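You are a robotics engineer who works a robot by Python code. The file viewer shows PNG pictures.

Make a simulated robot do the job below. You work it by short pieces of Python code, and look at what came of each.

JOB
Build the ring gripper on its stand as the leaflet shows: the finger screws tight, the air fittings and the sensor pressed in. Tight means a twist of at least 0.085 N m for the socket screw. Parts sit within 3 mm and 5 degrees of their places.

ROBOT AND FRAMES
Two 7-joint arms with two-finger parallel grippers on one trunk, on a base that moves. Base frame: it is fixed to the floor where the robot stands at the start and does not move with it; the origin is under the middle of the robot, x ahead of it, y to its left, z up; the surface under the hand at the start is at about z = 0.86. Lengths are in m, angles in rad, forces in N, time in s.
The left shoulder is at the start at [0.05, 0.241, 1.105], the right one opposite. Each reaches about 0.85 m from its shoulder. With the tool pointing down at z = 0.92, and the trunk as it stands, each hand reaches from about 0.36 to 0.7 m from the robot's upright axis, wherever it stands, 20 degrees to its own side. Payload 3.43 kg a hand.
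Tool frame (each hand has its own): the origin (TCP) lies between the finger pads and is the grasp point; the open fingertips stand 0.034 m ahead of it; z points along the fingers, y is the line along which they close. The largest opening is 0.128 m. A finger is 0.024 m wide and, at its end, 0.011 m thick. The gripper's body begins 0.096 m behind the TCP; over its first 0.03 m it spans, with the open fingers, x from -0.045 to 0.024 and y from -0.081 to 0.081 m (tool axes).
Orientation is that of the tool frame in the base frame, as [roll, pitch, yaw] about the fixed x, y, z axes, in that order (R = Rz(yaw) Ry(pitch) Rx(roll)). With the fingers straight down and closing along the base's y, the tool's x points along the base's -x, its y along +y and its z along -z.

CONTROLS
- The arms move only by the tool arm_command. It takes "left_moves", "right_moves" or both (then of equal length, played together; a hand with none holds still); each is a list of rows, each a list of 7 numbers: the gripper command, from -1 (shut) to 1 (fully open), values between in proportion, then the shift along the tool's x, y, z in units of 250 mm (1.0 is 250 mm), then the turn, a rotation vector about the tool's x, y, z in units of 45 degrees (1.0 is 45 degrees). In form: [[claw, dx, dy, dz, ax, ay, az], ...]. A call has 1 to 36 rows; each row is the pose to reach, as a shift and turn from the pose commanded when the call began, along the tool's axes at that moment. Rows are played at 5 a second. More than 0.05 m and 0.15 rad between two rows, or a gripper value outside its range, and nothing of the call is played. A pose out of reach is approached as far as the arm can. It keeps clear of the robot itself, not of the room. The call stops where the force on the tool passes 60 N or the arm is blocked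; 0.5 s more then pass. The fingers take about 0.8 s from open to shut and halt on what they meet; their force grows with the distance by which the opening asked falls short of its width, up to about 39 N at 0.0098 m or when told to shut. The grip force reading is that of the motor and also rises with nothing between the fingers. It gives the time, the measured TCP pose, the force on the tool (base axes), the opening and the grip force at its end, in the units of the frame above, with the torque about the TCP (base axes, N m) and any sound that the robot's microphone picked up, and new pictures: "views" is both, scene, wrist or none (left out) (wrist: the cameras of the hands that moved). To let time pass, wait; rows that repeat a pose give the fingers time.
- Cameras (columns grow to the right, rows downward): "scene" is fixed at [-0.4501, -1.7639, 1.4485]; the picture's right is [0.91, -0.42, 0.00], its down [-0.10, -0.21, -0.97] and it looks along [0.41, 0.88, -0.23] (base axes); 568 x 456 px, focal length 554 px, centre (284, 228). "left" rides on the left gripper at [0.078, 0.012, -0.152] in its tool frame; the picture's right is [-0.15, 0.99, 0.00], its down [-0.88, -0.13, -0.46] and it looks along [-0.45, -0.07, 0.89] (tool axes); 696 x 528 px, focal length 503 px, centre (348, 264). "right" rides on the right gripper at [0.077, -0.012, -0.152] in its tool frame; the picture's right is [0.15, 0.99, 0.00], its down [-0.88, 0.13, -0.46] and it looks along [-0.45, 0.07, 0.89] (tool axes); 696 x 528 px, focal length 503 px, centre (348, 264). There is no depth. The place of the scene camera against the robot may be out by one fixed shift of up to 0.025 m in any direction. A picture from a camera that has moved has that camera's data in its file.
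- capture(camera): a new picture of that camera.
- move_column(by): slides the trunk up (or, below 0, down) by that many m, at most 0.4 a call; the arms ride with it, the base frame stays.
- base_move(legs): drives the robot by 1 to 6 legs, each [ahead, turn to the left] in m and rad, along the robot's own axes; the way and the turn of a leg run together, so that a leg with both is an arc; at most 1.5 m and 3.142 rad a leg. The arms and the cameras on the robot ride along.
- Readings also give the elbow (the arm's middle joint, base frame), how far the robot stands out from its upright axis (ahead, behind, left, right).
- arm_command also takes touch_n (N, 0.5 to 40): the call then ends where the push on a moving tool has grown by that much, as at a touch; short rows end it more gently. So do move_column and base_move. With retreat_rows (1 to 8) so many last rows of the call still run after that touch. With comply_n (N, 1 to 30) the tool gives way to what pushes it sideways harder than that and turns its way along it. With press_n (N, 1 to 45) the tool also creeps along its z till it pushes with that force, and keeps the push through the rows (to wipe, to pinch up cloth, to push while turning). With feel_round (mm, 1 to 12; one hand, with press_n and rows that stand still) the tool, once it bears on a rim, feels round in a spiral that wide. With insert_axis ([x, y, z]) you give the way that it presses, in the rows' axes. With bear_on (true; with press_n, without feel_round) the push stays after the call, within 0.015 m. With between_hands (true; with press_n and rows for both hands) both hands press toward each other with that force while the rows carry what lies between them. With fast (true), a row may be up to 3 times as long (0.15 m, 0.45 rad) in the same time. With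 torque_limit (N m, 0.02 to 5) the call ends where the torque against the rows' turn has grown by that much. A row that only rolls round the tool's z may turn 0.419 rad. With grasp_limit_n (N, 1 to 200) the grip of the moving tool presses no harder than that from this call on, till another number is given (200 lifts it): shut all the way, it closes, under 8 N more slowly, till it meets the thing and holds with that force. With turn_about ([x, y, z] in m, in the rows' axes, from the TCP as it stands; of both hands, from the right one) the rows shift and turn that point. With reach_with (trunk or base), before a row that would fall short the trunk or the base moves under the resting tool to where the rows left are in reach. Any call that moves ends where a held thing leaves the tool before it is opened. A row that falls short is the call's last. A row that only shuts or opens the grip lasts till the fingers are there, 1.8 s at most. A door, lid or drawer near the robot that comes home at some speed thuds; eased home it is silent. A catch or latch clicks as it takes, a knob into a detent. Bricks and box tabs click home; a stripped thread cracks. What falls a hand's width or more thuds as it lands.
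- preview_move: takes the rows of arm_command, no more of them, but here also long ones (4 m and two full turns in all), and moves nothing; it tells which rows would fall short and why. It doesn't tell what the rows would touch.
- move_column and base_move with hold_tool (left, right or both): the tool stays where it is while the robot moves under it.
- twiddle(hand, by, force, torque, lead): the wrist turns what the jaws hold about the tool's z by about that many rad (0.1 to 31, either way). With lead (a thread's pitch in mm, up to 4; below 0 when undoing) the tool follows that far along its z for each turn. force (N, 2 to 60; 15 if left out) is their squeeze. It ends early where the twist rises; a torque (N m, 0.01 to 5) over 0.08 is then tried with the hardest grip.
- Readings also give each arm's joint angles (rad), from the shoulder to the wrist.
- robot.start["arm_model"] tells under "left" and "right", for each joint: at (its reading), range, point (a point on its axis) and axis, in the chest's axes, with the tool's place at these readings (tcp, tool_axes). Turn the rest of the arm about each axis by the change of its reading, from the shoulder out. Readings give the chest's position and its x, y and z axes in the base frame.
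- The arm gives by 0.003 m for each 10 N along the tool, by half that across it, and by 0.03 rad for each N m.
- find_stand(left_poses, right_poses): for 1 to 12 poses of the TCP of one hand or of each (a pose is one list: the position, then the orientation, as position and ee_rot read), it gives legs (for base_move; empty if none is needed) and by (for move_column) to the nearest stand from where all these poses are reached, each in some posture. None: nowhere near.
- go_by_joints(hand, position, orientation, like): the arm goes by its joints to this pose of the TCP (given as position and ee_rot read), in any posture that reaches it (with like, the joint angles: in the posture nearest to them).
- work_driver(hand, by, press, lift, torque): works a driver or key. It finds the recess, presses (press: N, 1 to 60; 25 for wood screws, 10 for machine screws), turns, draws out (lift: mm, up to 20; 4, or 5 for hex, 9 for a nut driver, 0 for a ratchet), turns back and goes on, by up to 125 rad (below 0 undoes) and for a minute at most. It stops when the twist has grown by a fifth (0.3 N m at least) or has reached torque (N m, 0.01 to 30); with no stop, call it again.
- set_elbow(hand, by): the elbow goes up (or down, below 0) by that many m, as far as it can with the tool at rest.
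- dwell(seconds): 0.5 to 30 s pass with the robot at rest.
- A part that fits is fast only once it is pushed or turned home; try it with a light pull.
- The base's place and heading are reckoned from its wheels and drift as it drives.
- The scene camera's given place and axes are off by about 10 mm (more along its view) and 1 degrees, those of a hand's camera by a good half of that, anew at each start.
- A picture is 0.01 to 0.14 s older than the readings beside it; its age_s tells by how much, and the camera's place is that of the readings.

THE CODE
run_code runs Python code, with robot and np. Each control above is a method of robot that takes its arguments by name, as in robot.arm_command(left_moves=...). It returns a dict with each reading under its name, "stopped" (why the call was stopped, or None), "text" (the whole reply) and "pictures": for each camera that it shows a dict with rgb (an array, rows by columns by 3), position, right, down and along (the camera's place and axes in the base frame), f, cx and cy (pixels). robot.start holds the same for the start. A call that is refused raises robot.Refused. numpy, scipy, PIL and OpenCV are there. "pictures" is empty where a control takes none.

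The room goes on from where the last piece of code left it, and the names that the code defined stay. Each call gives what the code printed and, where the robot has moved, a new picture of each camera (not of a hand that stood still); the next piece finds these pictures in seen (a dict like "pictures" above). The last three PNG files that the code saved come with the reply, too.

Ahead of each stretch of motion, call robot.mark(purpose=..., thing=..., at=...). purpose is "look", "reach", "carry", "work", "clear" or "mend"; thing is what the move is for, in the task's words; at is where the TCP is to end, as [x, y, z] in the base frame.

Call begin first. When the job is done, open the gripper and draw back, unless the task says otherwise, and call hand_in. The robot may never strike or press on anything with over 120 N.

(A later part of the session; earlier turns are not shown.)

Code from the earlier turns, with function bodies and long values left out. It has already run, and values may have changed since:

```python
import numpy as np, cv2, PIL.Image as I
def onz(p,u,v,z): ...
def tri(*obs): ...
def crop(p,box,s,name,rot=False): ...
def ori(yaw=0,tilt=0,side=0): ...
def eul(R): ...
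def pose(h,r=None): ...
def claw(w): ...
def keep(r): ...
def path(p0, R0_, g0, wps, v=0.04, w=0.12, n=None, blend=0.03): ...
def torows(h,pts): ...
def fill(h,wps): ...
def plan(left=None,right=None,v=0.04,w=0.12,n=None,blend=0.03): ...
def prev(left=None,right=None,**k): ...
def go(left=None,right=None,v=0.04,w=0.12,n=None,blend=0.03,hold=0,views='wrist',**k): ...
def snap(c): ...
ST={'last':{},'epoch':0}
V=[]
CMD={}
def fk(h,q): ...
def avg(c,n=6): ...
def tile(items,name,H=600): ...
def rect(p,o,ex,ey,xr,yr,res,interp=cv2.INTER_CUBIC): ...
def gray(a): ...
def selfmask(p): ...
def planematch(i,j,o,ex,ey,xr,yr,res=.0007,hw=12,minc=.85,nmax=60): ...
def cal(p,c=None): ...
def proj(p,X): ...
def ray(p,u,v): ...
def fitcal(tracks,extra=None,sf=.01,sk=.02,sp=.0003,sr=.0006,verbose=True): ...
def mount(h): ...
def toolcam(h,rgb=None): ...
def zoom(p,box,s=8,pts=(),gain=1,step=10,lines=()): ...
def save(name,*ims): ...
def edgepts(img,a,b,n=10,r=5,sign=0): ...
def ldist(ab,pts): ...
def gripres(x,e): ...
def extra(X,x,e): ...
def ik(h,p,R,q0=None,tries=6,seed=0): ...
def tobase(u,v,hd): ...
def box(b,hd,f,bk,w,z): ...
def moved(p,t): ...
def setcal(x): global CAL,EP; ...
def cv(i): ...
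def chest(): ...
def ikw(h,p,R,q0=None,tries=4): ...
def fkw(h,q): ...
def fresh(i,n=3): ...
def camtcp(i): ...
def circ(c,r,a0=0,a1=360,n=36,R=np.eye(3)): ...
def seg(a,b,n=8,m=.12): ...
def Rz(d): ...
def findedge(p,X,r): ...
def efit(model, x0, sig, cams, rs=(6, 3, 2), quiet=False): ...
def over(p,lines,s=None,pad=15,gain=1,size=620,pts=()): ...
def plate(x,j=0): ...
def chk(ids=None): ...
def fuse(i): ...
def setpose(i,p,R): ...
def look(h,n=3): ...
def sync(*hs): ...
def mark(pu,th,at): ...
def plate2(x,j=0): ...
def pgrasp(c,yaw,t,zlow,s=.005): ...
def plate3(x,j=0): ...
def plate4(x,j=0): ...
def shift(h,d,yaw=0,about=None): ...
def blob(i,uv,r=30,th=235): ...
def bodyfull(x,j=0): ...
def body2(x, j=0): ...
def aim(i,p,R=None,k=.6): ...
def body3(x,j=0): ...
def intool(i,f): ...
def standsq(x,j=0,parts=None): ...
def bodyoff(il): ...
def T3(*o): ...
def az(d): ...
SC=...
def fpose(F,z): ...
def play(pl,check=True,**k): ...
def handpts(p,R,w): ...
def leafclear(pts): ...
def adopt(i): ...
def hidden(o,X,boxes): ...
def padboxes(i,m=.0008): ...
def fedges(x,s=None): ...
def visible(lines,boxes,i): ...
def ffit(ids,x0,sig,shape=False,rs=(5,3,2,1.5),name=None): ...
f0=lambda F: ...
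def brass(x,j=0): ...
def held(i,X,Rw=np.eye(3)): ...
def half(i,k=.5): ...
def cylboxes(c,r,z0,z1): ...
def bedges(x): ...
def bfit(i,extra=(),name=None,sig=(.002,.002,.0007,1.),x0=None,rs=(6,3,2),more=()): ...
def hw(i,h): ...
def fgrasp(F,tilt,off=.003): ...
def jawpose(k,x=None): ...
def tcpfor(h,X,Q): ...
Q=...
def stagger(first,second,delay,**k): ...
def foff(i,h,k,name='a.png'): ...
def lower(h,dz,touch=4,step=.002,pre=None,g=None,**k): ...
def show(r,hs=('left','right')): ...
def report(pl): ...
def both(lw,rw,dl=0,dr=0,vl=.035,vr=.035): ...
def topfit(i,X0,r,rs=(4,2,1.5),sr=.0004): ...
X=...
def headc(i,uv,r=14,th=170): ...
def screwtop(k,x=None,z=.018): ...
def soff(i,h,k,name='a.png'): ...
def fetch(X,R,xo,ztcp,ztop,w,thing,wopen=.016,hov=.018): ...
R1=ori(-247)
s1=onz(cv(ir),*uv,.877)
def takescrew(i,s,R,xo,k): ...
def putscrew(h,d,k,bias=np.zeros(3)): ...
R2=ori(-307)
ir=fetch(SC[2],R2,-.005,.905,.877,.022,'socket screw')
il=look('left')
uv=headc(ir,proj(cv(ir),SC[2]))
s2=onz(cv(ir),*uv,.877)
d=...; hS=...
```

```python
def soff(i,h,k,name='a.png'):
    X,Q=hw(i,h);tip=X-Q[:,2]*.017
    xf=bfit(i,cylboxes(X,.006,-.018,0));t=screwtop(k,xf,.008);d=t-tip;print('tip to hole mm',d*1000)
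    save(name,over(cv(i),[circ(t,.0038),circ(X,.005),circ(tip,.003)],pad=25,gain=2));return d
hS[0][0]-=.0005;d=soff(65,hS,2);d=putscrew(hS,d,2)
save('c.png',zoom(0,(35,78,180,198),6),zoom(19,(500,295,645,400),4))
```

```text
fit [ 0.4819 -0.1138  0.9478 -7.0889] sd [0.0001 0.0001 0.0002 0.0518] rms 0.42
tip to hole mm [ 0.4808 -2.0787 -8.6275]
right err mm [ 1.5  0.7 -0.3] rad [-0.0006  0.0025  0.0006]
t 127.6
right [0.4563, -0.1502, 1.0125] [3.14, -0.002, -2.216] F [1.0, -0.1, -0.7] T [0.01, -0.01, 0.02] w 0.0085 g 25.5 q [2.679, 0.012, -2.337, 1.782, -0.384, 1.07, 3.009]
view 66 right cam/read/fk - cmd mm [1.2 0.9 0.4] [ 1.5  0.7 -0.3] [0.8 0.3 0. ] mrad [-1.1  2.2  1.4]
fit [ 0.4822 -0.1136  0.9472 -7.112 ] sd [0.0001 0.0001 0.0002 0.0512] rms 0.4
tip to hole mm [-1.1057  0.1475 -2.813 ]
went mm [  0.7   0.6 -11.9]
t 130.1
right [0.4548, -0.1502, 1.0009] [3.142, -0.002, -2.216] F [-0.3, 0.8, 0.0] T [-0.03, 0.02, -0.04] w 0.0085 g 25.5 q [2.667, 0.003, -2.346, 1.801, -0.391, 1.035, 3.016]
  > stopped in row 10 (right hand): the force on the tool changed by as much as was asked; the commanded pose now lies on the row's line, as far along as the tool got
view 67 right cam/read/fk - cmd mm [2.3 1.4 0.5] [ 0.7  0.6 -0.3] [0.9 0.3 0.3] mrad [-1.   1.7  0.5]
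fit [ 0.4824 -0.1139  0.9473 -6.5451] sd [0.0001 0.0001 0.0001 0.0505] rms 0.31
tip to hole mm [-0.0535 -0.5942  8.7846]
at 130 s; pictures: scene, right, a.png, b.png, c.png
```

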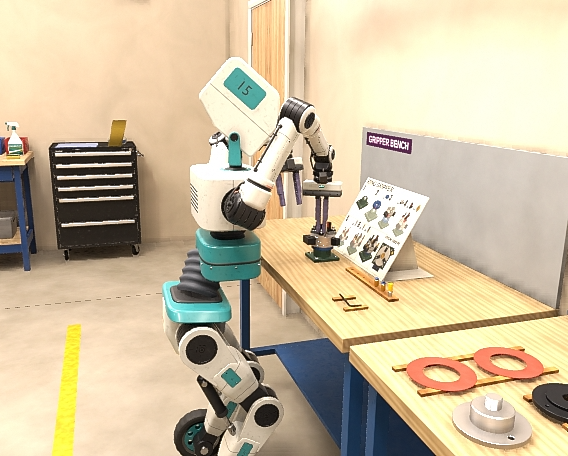

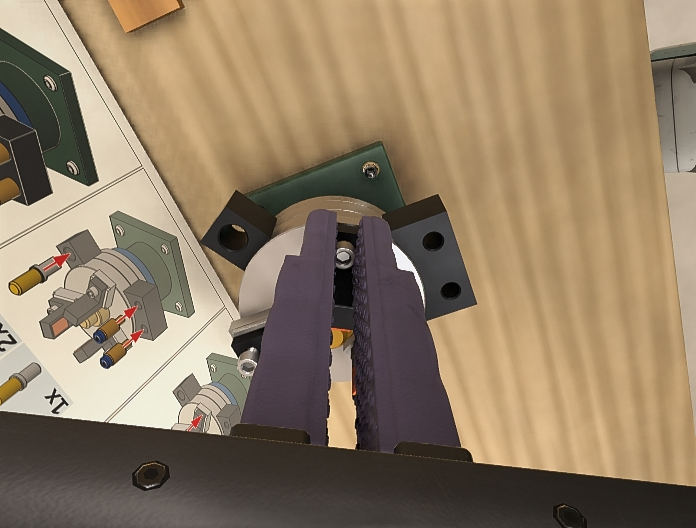

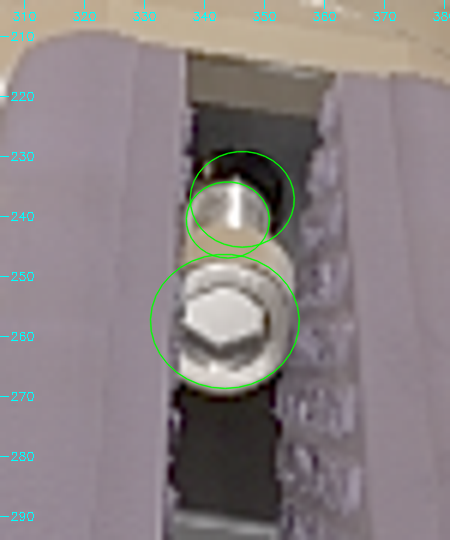

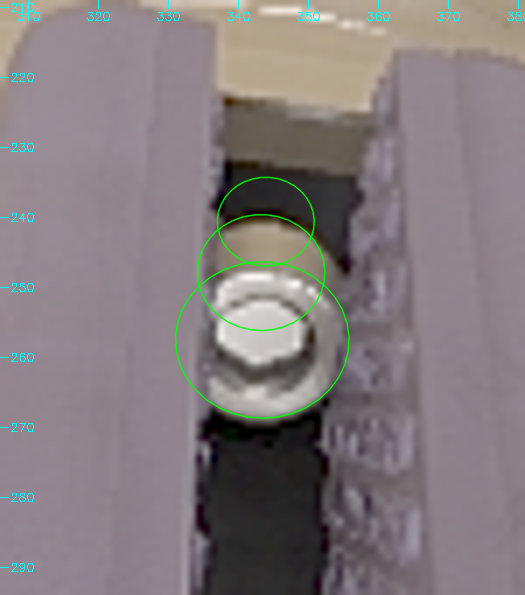

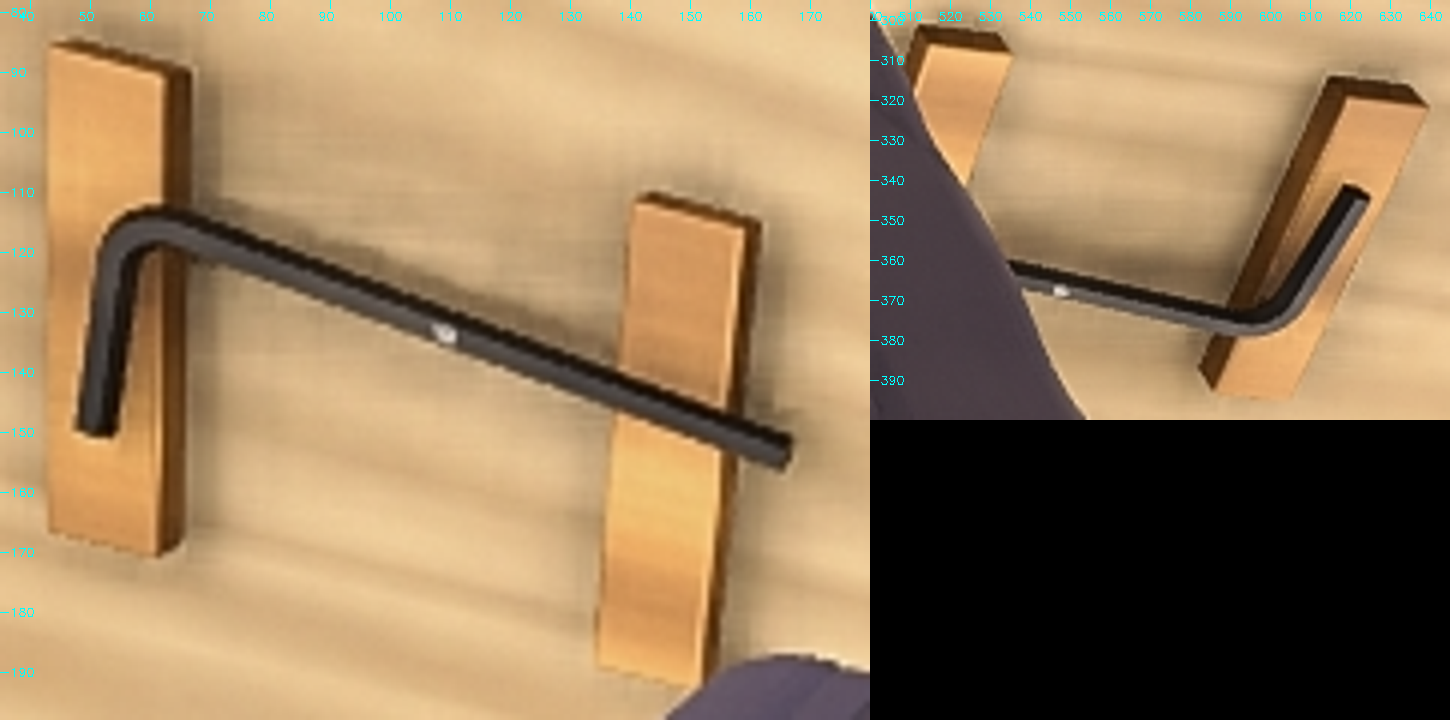

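```python
mk=T3((0,109,133.5),(19,547.8,367.6));se=T3((0,51,150.3),(19,621.5,343));T3((0,61,170.7),(19,619,318.3));T3((0,65.5,166.5),(19,614,314));T3((0,151.7,192.7),(19,514.5,306))
c=cv(0);kz=mk[2]-.0025;ktip=onz(c,166.3,153.7,kz);km=onz(c,109.5,132.7,kz);kd=(ktip-km)/np.linalg.norm(ktip-km);ks=onz(c,51,150.3,kz);kel=km+kd*((ks-km)@kd);print('tip',ktip,'elbow',kel,'dir',az(kd),'len',np.linalg.norm(ktip-kel),np.linalg.norm(ks-kel))
print('blocks along key from elbow',[(onz(c,*q,kz-.0025)-kel)@kd for q in((62,117),(138,144),(155,150))])
KEY0=(kel.copy(),kd.copy())
Rk=ori(az(kd)-360);gk=kel+kd*.054;gk[2]=.8625+.034
for H,a in(([.39,-.24,1.02],45),([.41,-.22,1.03],45),([.41,-.22,1.03],35),([.43,-.2,1.06],40)):
    H=np.array(H);Rr_=ori(-97,-a);ke=Rr_[:,0];pr=H-Rr_@[0,0,.027]
    zl=-ke;xl=Rz(-7)@[1,0,0];Rl=np.c_[xl,np.cross(zl,xl),zl];pl_=H+ke*(.02+.034)
    print(H,a,ikw('right',pr,Rr_,[2,1,-1.6,2,-1.3,1,0],1),ikw('left',pl_,Rl,[2.3,.5,-2,1.8,-.8,1,1.3],1),leafclear([(pl_,Rl,.03),(pl_+ke*.06,Rl,.03)]))
    prev(right=[([.45,-.16,1.05],),([.36,-.45,1.02],Rk),(gk,Rk),(gk+[0,0,.06],Rk)])
print(robot.find_stand(left_poses=[list(map(float,pl_))+eul(Rl)],right_poses=[list(map(float,pr))+eul(Rr_)])['text'])
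```

```text
[ 0.3331 -0.5226  0.8723] [0.3 0.3]
[ 0.3553 -0.573   0.8704] [0.4 0.4]
[ 0.3738 -0.5685  0.8662] [0.6 0.6]
[ 0.3724 -0.5687  0.858 ] [0.3 0.3]
[ 0.3825 -0.4906  0.8665] [0.3 0.3]
tip [ 0.344  -0.4766  0.8698] elbow [ 0.3232 -0.5662  0.8698] dir 76.87242140126052 len 0.09200650528914792 0.03334353483202435
blocks along key from elbow [np.float64(0.003909772094533451), np.float64(0.06713349749675172), np.float64(0.08169066755712402)]
[ 0.39 -0.24  1.02] 45 (array([ 1.75,  1.3 , -1.37,  2.27, -0.85,  1.16, -0.62]), 0.0) (array([ 2.17,  0.56, -1.75,  2.16, -1.03,  0.64,  1.53]), 0.0) 0.174
16 rows: every row is in reach
[ 0.41 -0.22  1.03] 45 (array([ 1.71,  1.19, -1.31,  2.22, -0.9 ,  1.16, -0.55]), 0.0) (array([ 2.22,  0.62, -1.8 ,  2.13, -0.88,  0.67,  1.35]), 0.0) 0.164
16 rows: every row is in reach
[ 0.41 -0.22  1.03] 35 (array([ 1.92,  1.06, -1.45,  2.18, -0.93,  1.25, -0.43]), 0.0) (array([ 2.03,  0.76, -1.73,  2.23, -1.02,  0.55,  1.34]), 0.0) 0.149
16 rows: every row is in reach
[ 0.43 -0.2   1.06] 40 (array([ 1.81,  0.99, -1.3 ,  2.09, -0.93,  1.26, -0.41]), 0.0) (array([ 2.08,  0.76, -1.65,  2.11, -0.88,  0.77,  1.27]), 0.0) 0.156
16 rows: every row is in reach
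legs: []
by: 0.1
at 130 s; pictures: scene
```

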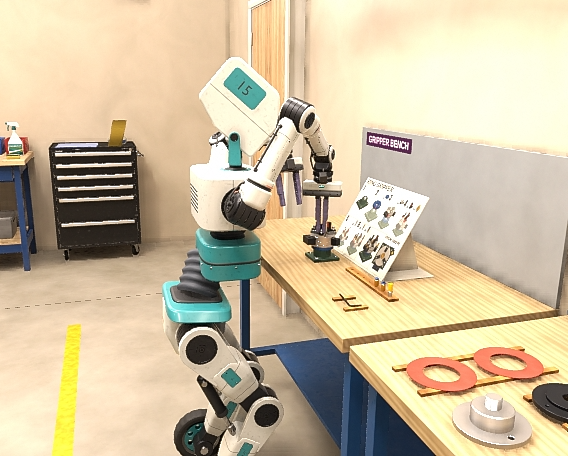

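```python
half(67);pr=CMD['right'][0];gk=kel+kd*.051;gk[2]=.8632+.034
mark('clear','socket screw',pr+[0,0,.05]);go(right=[(None,None,.016)],n=1)
pl=plan(right=[(np.r_[pr[:2],1.05],None,.016),([.40,-.33,1.04],ori(-295),.024),(gk+[.01,.02,.08],Rk,.024),(gk+[0,0,.024],Rk,.024)],v=.038,blend=.02);report(pl)
mark('reach','hex key',gk);play(pl);ir=look('right');il=look('left')
save('a.png',over(cv(ir),[seg(kel,ktip,m=0),seg(kel,ks,m=0)],pad=25,gain=1.6,size=800),zoom(il,(330,300,470,430),5,gain=1.6))
```

```text
right err mm [-0.   0.2 -0.4] rad [-0.0013  0.      0.0003]
t 130.9
right [0.4547, -0.1502, 1.0009] [3.142, -0.002, -2.216] F [0.3, -0.2, -0.4] T [0.01, -0.05, 0.03] w 0.0164 g 0.1 q [2.667, 0.003, -2.346, 1.801, -0.391, 1.035, 3.016]
15 rows; clear [0.129]
t 134.4
right [0.3357, -0.5139, 0.922] [3.141, 0.002, -1.801] F [-0.8, -0.6, 0.8] T [0.0, 0.0, -0.01] w 0.0239 g 0.0 q [2.407, 1.649, -2.18, 2.255, -1.47, 1.782, 2.293]
view 68 right cam/read/fk - cmd mm [1.6 2.7 0.8] [1.  2.6 0.8] [0.7 2.3 0.4] mrad [ 1.1  1.2 -2.3]
view 69 left cam/read/fk - cmd mm [-2.2  0.2  1.4] [-3.2 -1.6  0.4] [-2.4 -1.8  1. ] mrad [-2.3 -3.8 -2.3]
at 134 s; pictures: scene, right, a.png
```

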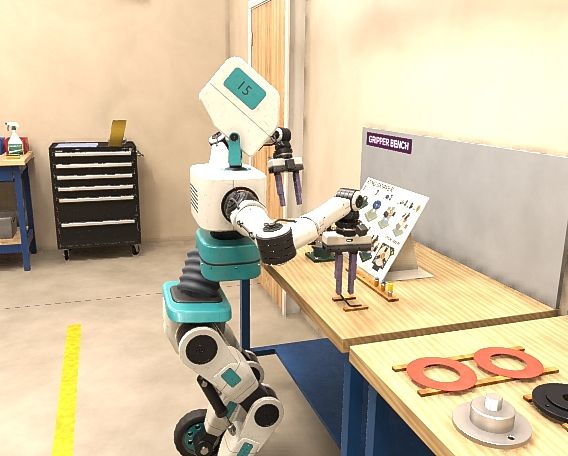

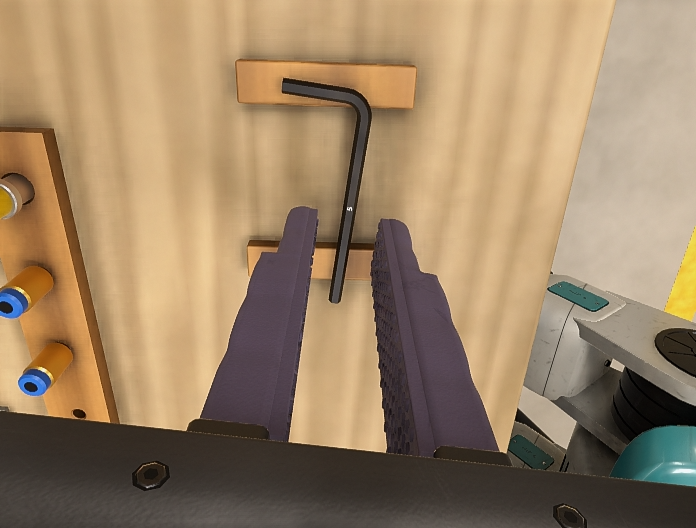

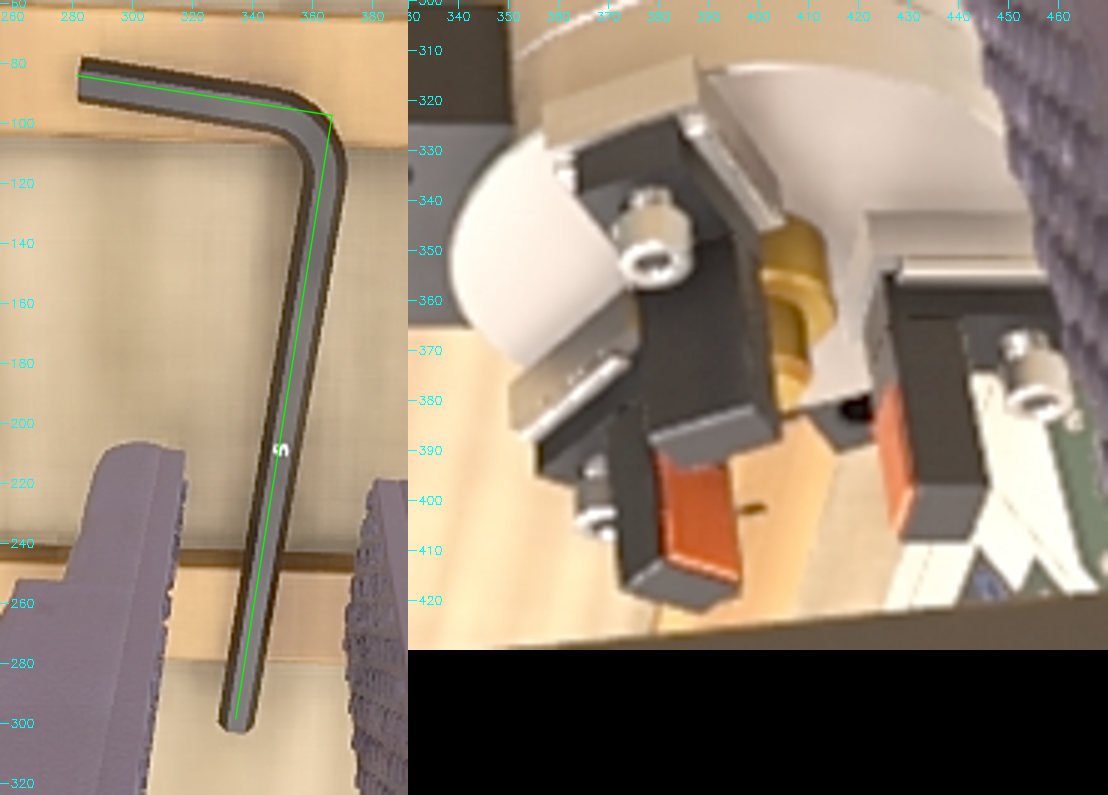

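```python
c=cv(68);kz=.8702;a=onz(c,334.5,301.2,kz);b=onz(c,362.3,125,kz);kd=(a-b)/np.linalg.norm(a-b);ks=onz(c,282.3,85.5,kz);kel=a+kd*((ks-a)@kd);KL=np.linalg.norm(a-kel);print(kel,az(kd),KL,[(onz(c,*q,.8675)-kel)@kd for q in((252,246),(320,247.5),(370,249))]);KEY0=(kel.copy(),kd.copy())
Rk=ori(az(kd)-360);gk=kel+kd*.0495;gk[2]=.8645+.034;p,R=aim(68,gk,Rk);p=.8*p+.2*gk
go(right=[(p+[0,0,.012],R,.02),(p,R,.016)],v=.012,blend=.004);r=go(right=[(None,None,0.)],n=1);ir=look('right');half(ir,.7)
def keylines(X,Q): return [seg(X,X+Q[:,2]*KL,m=0),seg(X,X+Q[:,0]*.0335,m=0)]
Qk=np.c_[np.cross(kd,[0,0,1]),np.cross(kd,np.cross(kd,[0,0,1])),kd]
save('a.png',over(cv(ir),keylines(kel,Qk),pad=25,gain=1.6,size=900))
```

```text
[ 0.3233 -0.5659  0.8702] 76.97681732464626 0.0927974894303206 [np.float64(0.07108563609672074), np.float64(0.06737325845172881), np.float64(0.06483012981369426)]
right err mm [0.1 1.  1.7] rad [ 0.0013  0.0032 -0.0043]
t 135.5
right [0.3337, -0.5187, 0.8997] [3.139, 0.0, -1.801] F [-0.3, 0.4, -0.1] T [-0.01, -0.01, -0.03] w 0.0174 g 0.2 q [2.358, 1.684, -2.203, 2.258, -1.536, 1.742, 2.26]
right err mm [0.  1.  1.6] rad [ 0.0013  0.0032 -0.0043]
t 136.4
right [0.3336, -0.5187, 0.8996] [3.139, 0.0, -1.801] F [-0.1, -0.4, 0.3] T [0.0, 0.02, 0.02] w 0.0046 g 33.8 q [2.358, 1.684, -2.203, 2.258, -1.536, 1.742, 2.26]
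view 70 right cam/read/fk - cmd mm [ 0.1 -1.   1.9] [0.  1.  1.6] [-0.5 -0.9  1.4] mrad [ 0.3  3.9 -4.8]
at 136 s; pictures: scene, right, a.png
```

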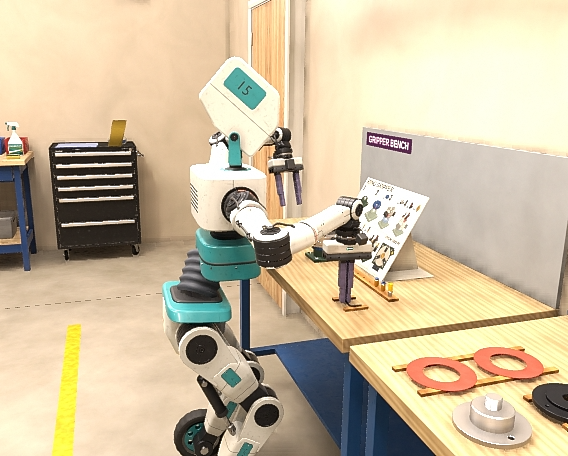

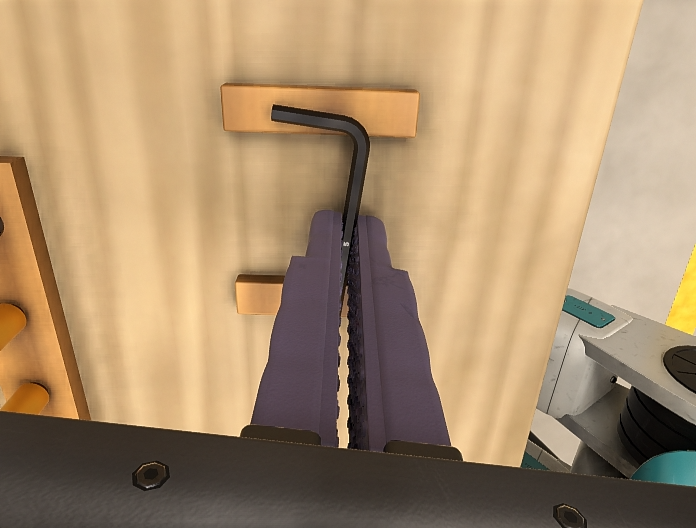

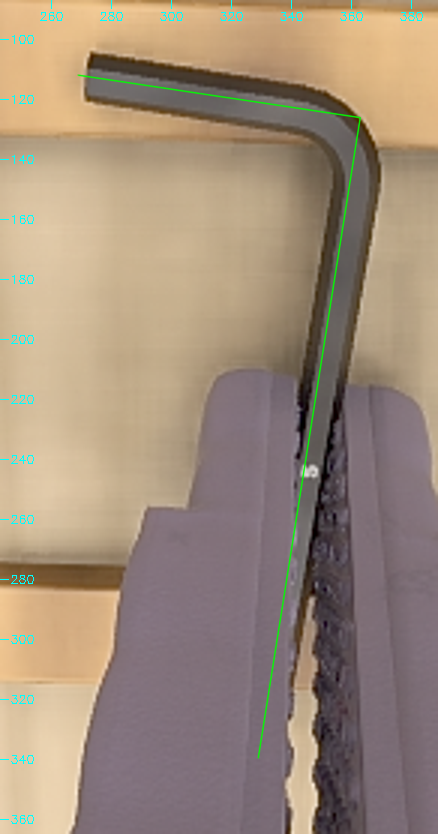

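```python
hK=held(70,kel,Qk);hK[0][1]=0;hK=(hK[0],np.round(hK[1]));print(hK);KPICK=V[70]['pose']
Rh=ori(-97,-42);ph=np.array([.41,-.23,1.03])-Rh@[0,0,.03];Xe=ph+Rh@hK[0];Qe=Rh@hK[1]
Rl=Qe@np.diag([-1,-1,1]);pre=Xe-Qe[:,2]*.05;print(Rl,pre)
pr=CMD['right'][0];pL=CMD['left'][0]
rw=[(pr+[0,0,.05],None),([.37,-.47,1.0],ori(-225,-5)),([.40,-.36,1.04],ori(-150,-20)),(ph+[0,-.04,0],ori(-105,-38)),(ph,Rh)]
lw=[([.44,.03,1.12],ori(235,15)),(pre-Qe[:,2]*.06,Rl,.03),(pre,Rl,.03)]
pl=plan(left=lw,right=rw,w=.13);report(pl)
prev(left=lw+[(Xe,Rl)],right=rw+[(ph,Rh)],w=.13)
mark('carry','hex key',ph);play(pl);ir=look('right');il=look('left')
X,Q=hw(ir,hK);save('a.png',over(cv(ir),keylines(X,Q),pad=45,gain=1.6,size=700),over(cv(il),keylines(X,Q),pad=45,gain=1.6,size=700))
```

```text
(array([0.047 , 0.    , 0.0294]), array([[-0., -0., -1.],
       [-1., -0.,  0.],
       [-0.,  1., -0.]]))
[[ 0.9925 -0.0815 -0.0906]
 [-0.1219 -0.6641 -0.7376]
 [ 0.      0.7431 -0.6691]] [ 0.4187 -0.1588  1.0953]
29 rows; clear [0.168 0.161 0.051]
29 rows: right hand would fall short: row 28, 29 (row 28: joint 3, 7 at its end (1 is at the shoulder); short by 0.008 m and 2.286 rad; another posture of the arm reaches the last pose; with reach_with the robot looks for a place from which the rows are in reach)
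Traceback (most recent call last):
  File "code75", line 10, in <module>
    mark('carry','hex key',ph);play(pl);ir=look('right');il=look('left')
                               ~~~~^^^^
  File "code49", line 14, in play
    if 'every row' not in t: raise RuntimeError(t)
                             ^^^^^^^^^^^^^^^^^^^^^
RuntimeError: right hand would fall short: row 28, 29 (row 28: joint 3, 7 at its end (1 is at the shoulder); short by 0.008 m and 2.286 rad; another posture of the arm reaches the last pose; with reach_with the robot looks for a place from which the rows are in reach)
at 136 s; pictures: scene
```

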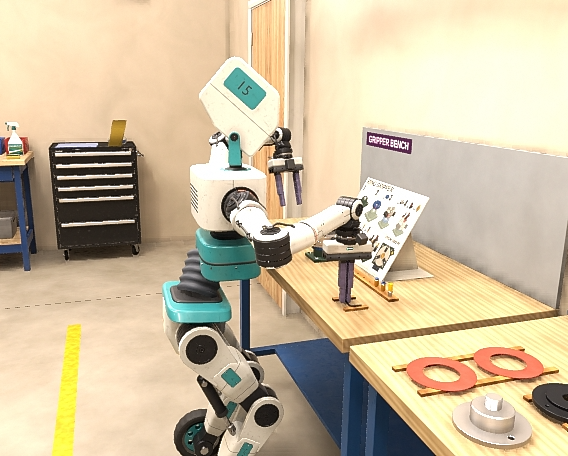

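```python
Rh=ori(-108,-42);ph=np.array([.41,-.23,1.03])-Rh@[0,0,.03];Xe=ph+Rh@hK[0];Qe=Rh@hK[1]
Rl=Qe@np.diag([-1,-1,1]);pre=Xe-Qe[:,2]*.05
rw=[(pr+[0,0,.05],None),([.37,-.47,1.0],ori(-230,-5)),([.395,-.36,1.04],ori(-160,-20)),(ph+[0,-.04,0],ori(-116,-38)),(ph,Rh)]
lw=[([.445,.03,1.12],ori(230,15)),(pre-Qe[:,2]*.06,Rl,.03),(pre,Rl,.03)]
pl=plan(left=lw,right=rw,w=.13);report(pl)
t=prev(left=lw+[(Xe,Rl)],right=rw+[(ph,Rh)],w=.13);assert 'every row' in t['text']
mark('carry','hex key',ph);play(pl);ir=look('right');il=look('left')
X,Q=hw(ir,hK);save('a.png',over(cv(ir),keylines(X,Q),pad=45,gain=1.6,size=700),over(cv(il),keylines(X,Q),pad=45,gain=1.6,size=700))
```

```text
28 rows; clear [0.142 0.169 0.051]
28 rows: every row is in reach
left resynced [-5.8557  0.2116  1.7762]
t 142.6
left [0.4263, -0.1616, 1.0971] [2.306, -0.002, -0.314] F [-0.2, -0.7, 0.0] T [-0.02, -0.01, 0.0] w 0.0294 g 0.2 q [2.03, 0.695, -1.595, 1.988, -0.742, 0.923, 1.023]
right [0.4028, -0.2489, 1.0503] [3.135, -0.741, 1.263] F [-1.0, -0.5, 1.0] T [-0.01, 0.04, 0.02] w 0.0051 g 23.7 q [2.176, 1.253, -1.747, 2.318, -0.913, 1.033, -0.372]
view 71 right cam/read/fk - cmd mm [0.6 1.9 0.5] [-1.   0.2 -2. ] [-0.9  0.2 -1. ] mrad [ 6.8 -7.   2.1]
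view 72 left cam/read/fk - cmd mm [ 1.   2.  -1.7] [-0.3  0.1  0.1] [ 0.3 -0.1 -0.1] mrad [-0.5 -0.3  0. ]
at 143 s; pictures: scene, right, left, a.png
```

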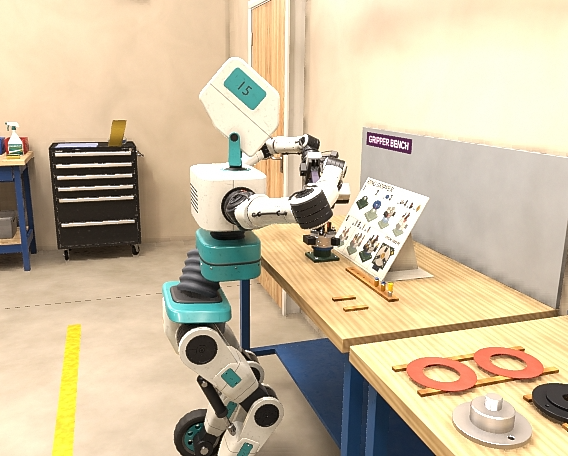

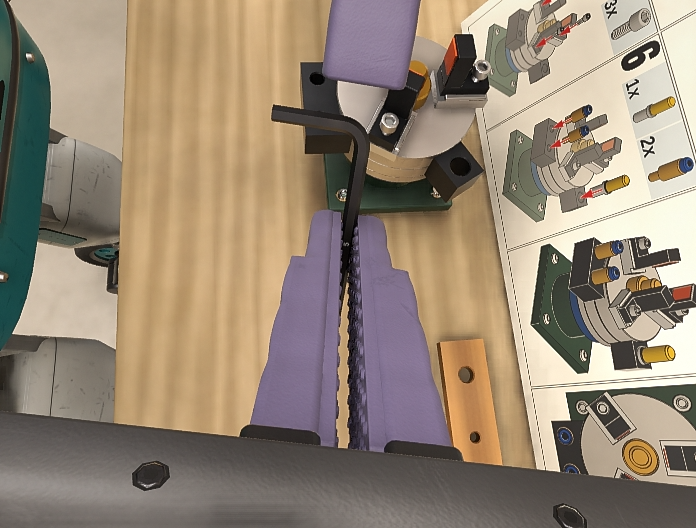

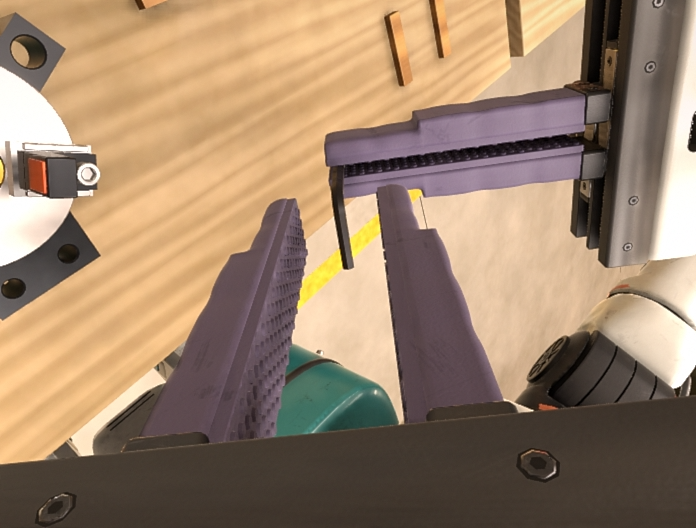

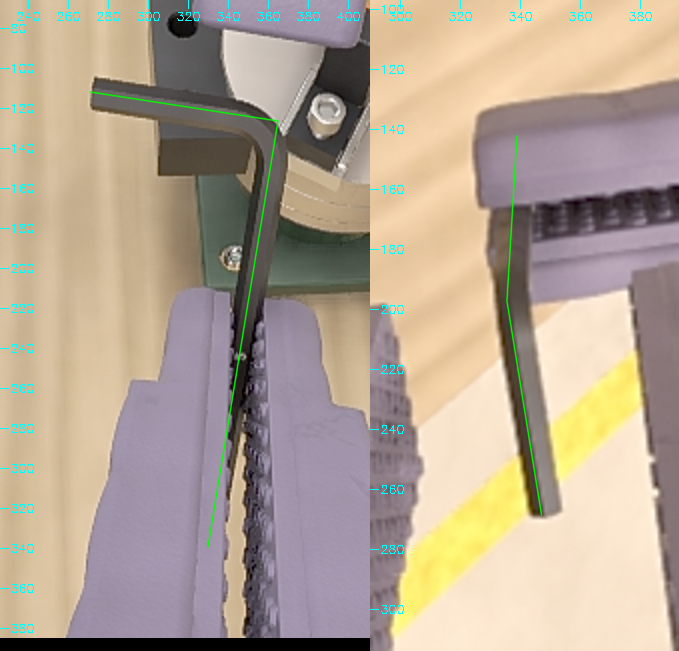

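```python
X,Q=hw(71,hK);Rl=Q@np.diag([-1,-1,1]);g=X-Q[:,2]*.0045+Rl[:,1]*.0004;p,R=aim(72,g,Rl)
mark('reach','hex key',g);go(left=[(p-Q[:,2]*.032,R,.026),(p,R,.016)],v=.015,blend=.006);ir=look('right');il=look('left')
X,Q=hw(ir,hK);pl_,Rl_=V[il]['pose'];print('elbow in left',Rl_.T@(X-pl_)*1000,'tip',Rl_.T@(X+Q[:,2]*KL-pl_)*1000)
w=V[il]['w']/2+.005
fl=[pl_+np.array([[-.0117,w,0],[-.0117,w,.034],[.0117,w,.034],[.0117,w,0]])@Rl_.T]
save('a.png',over(cv(ir),keylines(X,Q)+fl,pad=25,gain=1.6,size=900),over(cv(il),keylines(X,Q),pad=45,gain=1.6,size=900))
```

```text
left resynced; off by [ 3.5496 -2.7294 -1.7169] [-0.0047  0.0039 -0.0059]
t 144.3
left [0.4242, -0.1969, 1.0637] [2.307, -0.002, -0.318] F [0.4, 0.5, 0.4] T [-0.01, 0.01, 0.01] w 0.0152 g 0.1 q [1.988, 0.593, -1.649, 1.984, -0.82, 0.81, 1.056]
view 73 right cam/read/fk - cmd mm [0.6 1.6 0.5] [-1. -0. -2.] [-0.5 -0.1 -1.1] mrad [ 5.4 -7.6  0.6]
view 74 left cam/read/fk - cmd mm [-0.   2.   0.5] [ 0.2 -0.4 -0.1] [-0.2  0.4  0.1] mrad [-0.  -0.5 -0.1]
elbow in left [-3.2406 -0.561   3.1043] tip [-2.7589 -1.0204 95.8994]
at 144 s; pictures: scene, left, a.png
```

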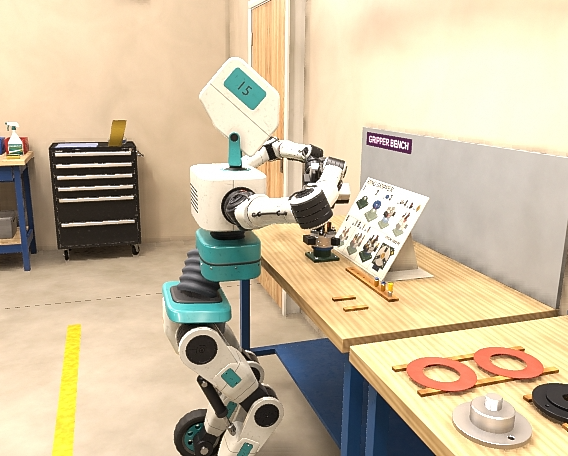

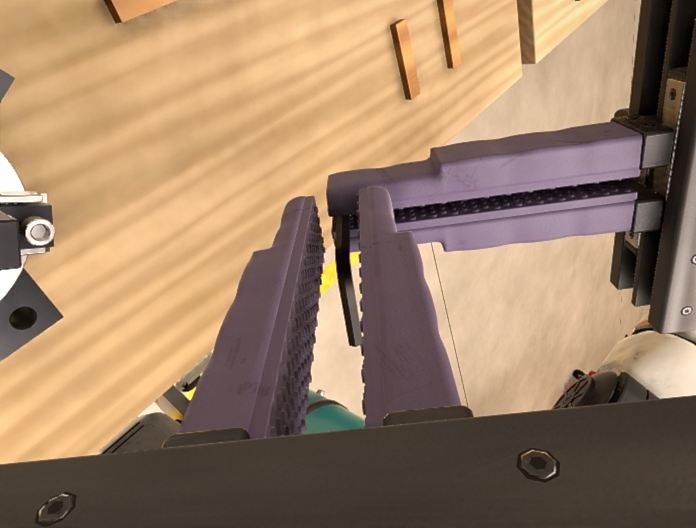

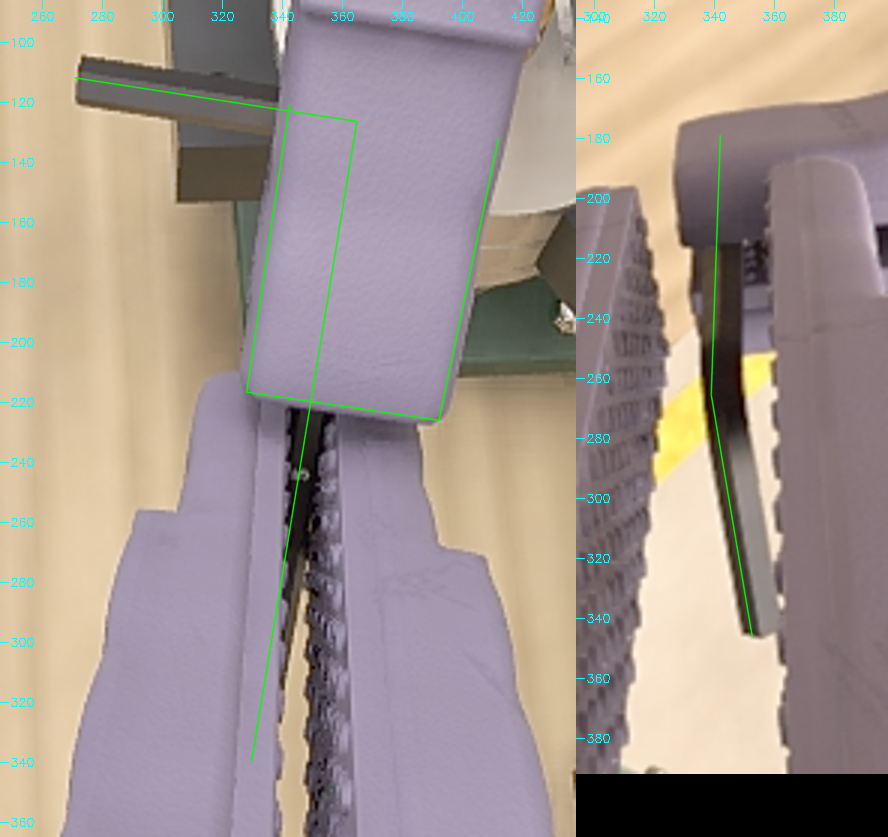

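```python
def keyrel():
    ir=look('right');il=look('left');X,Q=hw(ir,hK);pl_,Rl_=V[il]['pose'];print('elbow in left',Rl_.T@(X-pl_)*1000,'tip',Rl_.T@(X+Q[:,2]*KL-pl_)*1000)
    w=V[il]['w']/2+.005;fl=[pl_+np.array([[-.0117,w,0],[-.0117,w,.034],[.0117,w,.034],[.0117,w,0]])@Rl_.T]
    save('a.png',over(cv(ir),keylines(X,Q)+fl,pad=25,gain=1.6,size=900),over(cv(il),keylines(X,Q),pad=45,gain=1.6,size=900));return held(il,X,Q)
p,R=CMD['left'];go(left=[(p+R@[-.002,.0005,0],R)],n=1);hKL=keyrel()
```

```text
left err mm [0.1 0.4 1.3] rad [ 0.0007 -0.0003 -0.0004]
t 144.9
left [0.4221, -0.1958, 1.0654] [2.307, -0.002, -0.318] F [-0.3, -0.4, -0.2] T [0.0, -0.03, 0.03] w 0.0152 g 0.1 q [1.991, 0.595, -1.648, 1.988, -0.819, 0.812, 1.061]
view 75 right cam/read/fk - cmd mm [0.7 1.6 0.5] [-1. -0. -2.] [-0.5  0.  -1. ] mrad [ 5.4 -7.6  0.6]
view 76 left cam/read/fk - cmd mm [0.1 3.6 1.4] [0.1 0.4 1.3] [0.4 1.1 0.3] mrad [ 1.   0.1 -0.4]
elbow in left [-1.1381 -0.9882  4.4154] tip [-0.5802 -1.3772 97.2104]
at 145 s; pictures: scene, a.png
```

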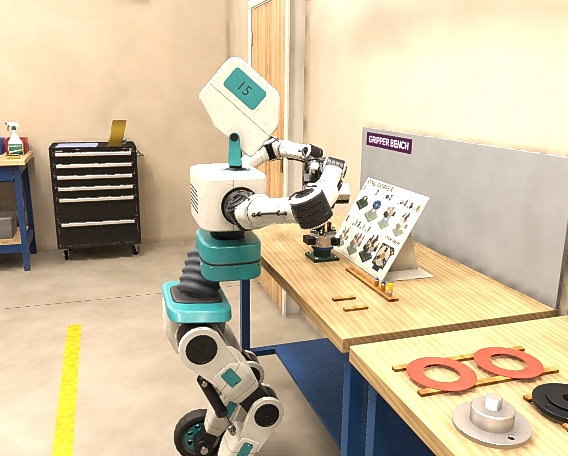

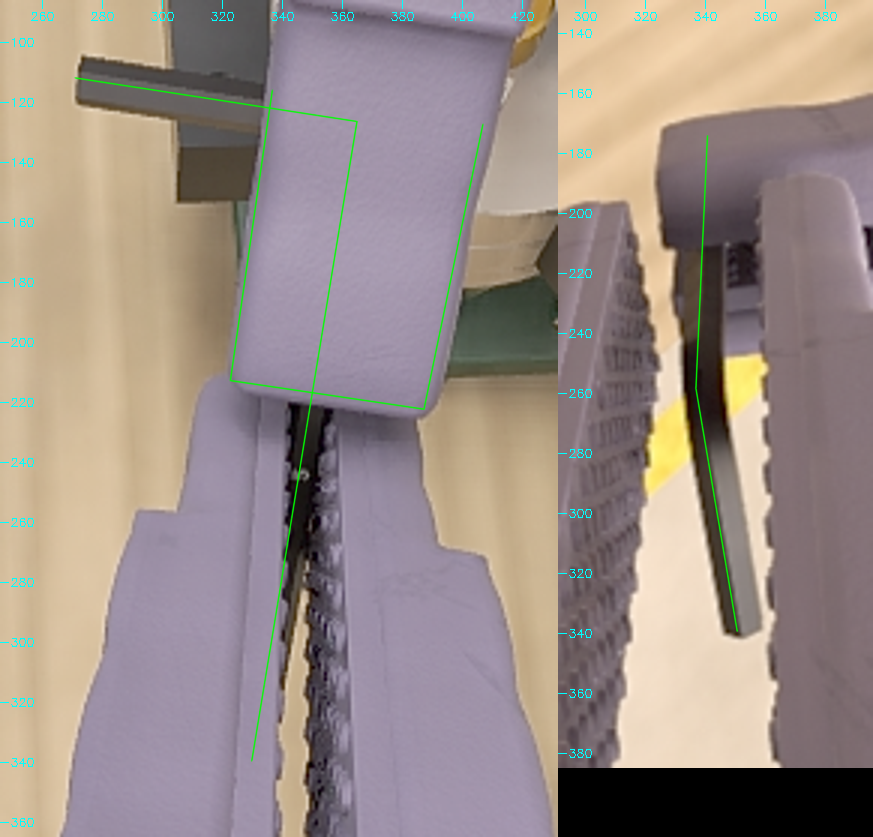

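```python
p,R=CMD['left'];p=p+R@[-.0011,0,.0005]
play({'left':[(p,R,.016),(p,R,.016),(p,R,0.)]},grasp_limit_n=200);hKL=keyrel();print(ST['last']['right_ft_force'],ST['last']['right_gripper_force'])
```

```text
t 145.9
left [0.4206, -0.1937, 1.0648] [2.307, -0.002, -0.318] F [0.1, 0.4, -0.2] T [0.0, 0.0, 0.01] w 0.0043 g 39.2 q [1.993, 0.597, -1.648, 1.993, -0.819, 0.81, 1.065]
view 77 right cam/read/fk - cmd mm [0.7 1.5 0.6] [-1.  -0.1 -1.9] [-0.7 -0.2 -0.8] mrad [ 4.7 -7.5  0.2]
view 78 left cam/read/fk - cmd mm [0.7 4.6 2.1] [-0.2  2.5  1. ] [0.2 1.5 0.9] mrad [0.6 0.4 0.9]
elbow in left [ 0.3304 -0.2976  5.0478] tip [ 0.7883 -0.6711 97.8434]
[0.2, -0.5, 0.0] 24.7
at 146 s; pictures: scene, left, a.png
```

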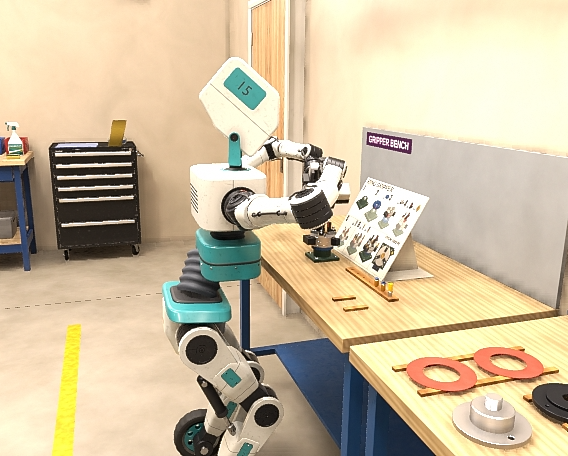

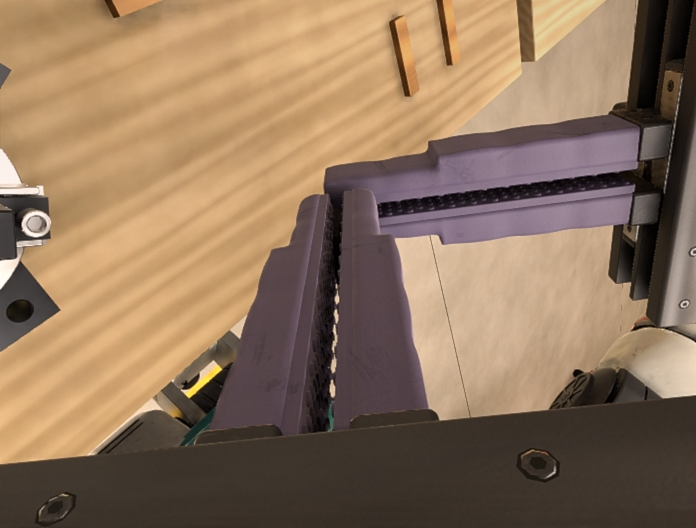

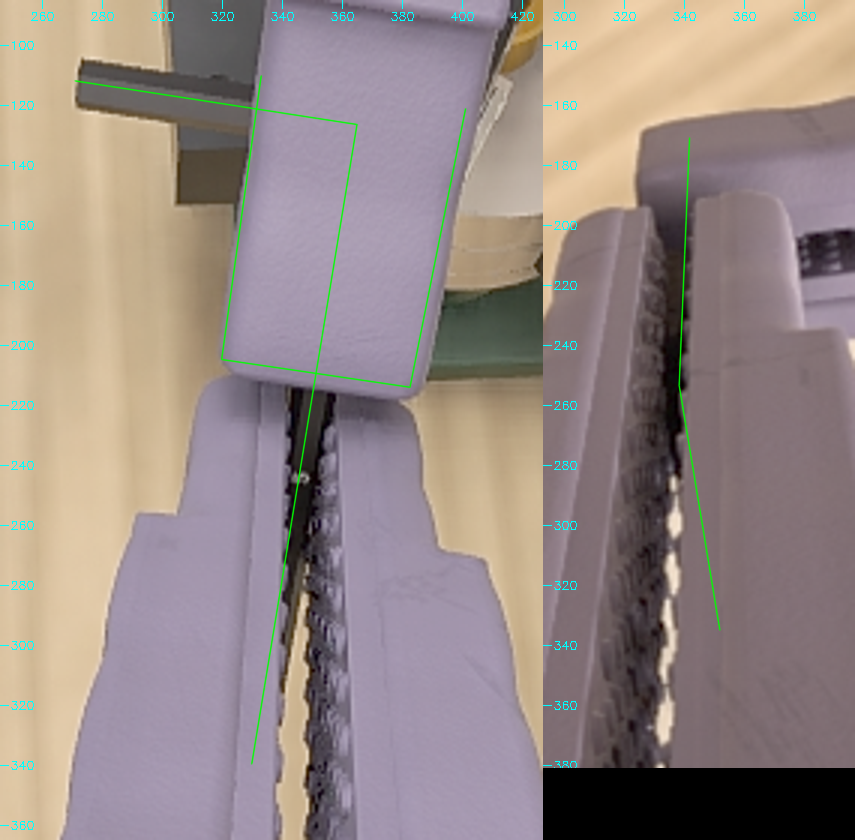

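```python
half(78,.7);half(77,.7);KT=np.array([.0002,0,.0975]);pr,Rh=CMD['right'];pL,Rl=CMD['left']
mark('clear','hex key',[.42,-.31,1.03]);go(right=[(None,None,.03)],n=1)
RD=ori(180);t=screwtop(2,z=.0172)+[0,0,.012]-RD@KT
rw=[(pr-Rh[:,2]*.035,Rh,.03),([.39,-.32,1.06],ori(-108,-55),.04),([.42,-.31,1.025],ori(-108,-72),.05)]
lw=[(pL+[0,.02,.035],None),(t+[-.005,0,.035],ori(175,0,-8)),(t+[0,0,.025],RD),(t,RD)]
pl=both(lw,rw,dl=2,vl=.025);report(pl);print(np.array([p+R@KT for p,R,g in pl['left']]))
mark('carry','hex key',t);play(pl);ir=look('right');il=look('left')
def kview(il,ir,k,name='a.png'):
    p0,R_=V[il]['pose'];tip=p0+R_@KT;s=screwtop(k,z=.0172);L_=[circ(tip,.0028),circ(s,.005)]
    save(name,over(cv(il),L_,pad=22,gain=1.6),over(cv(ir),L_,pad=25,gain=1.6))
kview(il,ir,2)
```

```text
right err mm [-0.8 -0.1 -1.3] rad [-0.0065  0.0019  0.0005]
t 146.7
right [0.4028, -0.2489, 1.0505] [3.136, -0.731, 1.261] F [-0.7, 0.3, 0.5] T [-0.01, -0.04, -0.01] w 0.03 g 0.1 q [2.18, 1.246, -1.747, 2.314, -0.915, 1.04, -0.363]
16 rows; clear [0.133 0.125 0.015]
[[ 0.3987 -0.263   0.9993]
 [ 0.3987 -0.263   0.9993]
 [ 0.3987 -0.2577  1.0085]
 [ 0.3997 -0.2474  1.0231]
 [ 0.4036 -0.2362  1.0289]
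 [ 0.4101 -0.2248  1.0251]
 [ 0.4169 -0.2127  1.0209]
 [ 0.4236 -0.1999  1.0177]
 [ 0.4302 -0.1865  1.0158]
 [ 0.4366 -0.1726  1.015 ]
 [ 0.4428 -0.1585  1.0154]
 [ 0.4487 -0.1446  1.017 ]
 [ 0.4533 -0.1383  1.0161]
 [ 0.4562 -0.1409  1.0081]
 [ 0.4576 -0.1452  0.9944]
 [ 0.4576 -0.1452  0.9838]]
t 150.4
left [0.4567, -0.1456, 1.0839] [3.141, -0.002, 0.007] F [-0.2, 0.1, -0.2] T [-0.02, -0.01, 0.0] w 0.0042 g 38.8 q [2.389, 0.159, -1.845, 1.58, -0.764, 1.491, 1.422]
right [0.4203, -0.3089, 1.0253] [-3.139, -1.257, 1.258] F [0.4, -0.7, 1.3] T [-0.04, 0.0, -0.02] w 0.049 g 0.1 q [1.915, 1.616, -1.936, 2.21, -0.442, 0.85, -1.293]
view 79 right cam/read/fk - cmd mm [0.5 1.1 1.5] [0.3 1.1 0.3] [-0.9  0.9  0.4] mrad [0.2 0.3 3.3]
view 80 left cam/read/fk - cmd mm [-1.2  1.1  0.9] [-0.7 -0.4  2.6] [-0.1 -0.5  1.3] mrad [ 0.4 -1.2  7. ]
at 150 s; pictures: scene, right, left, a.png
```

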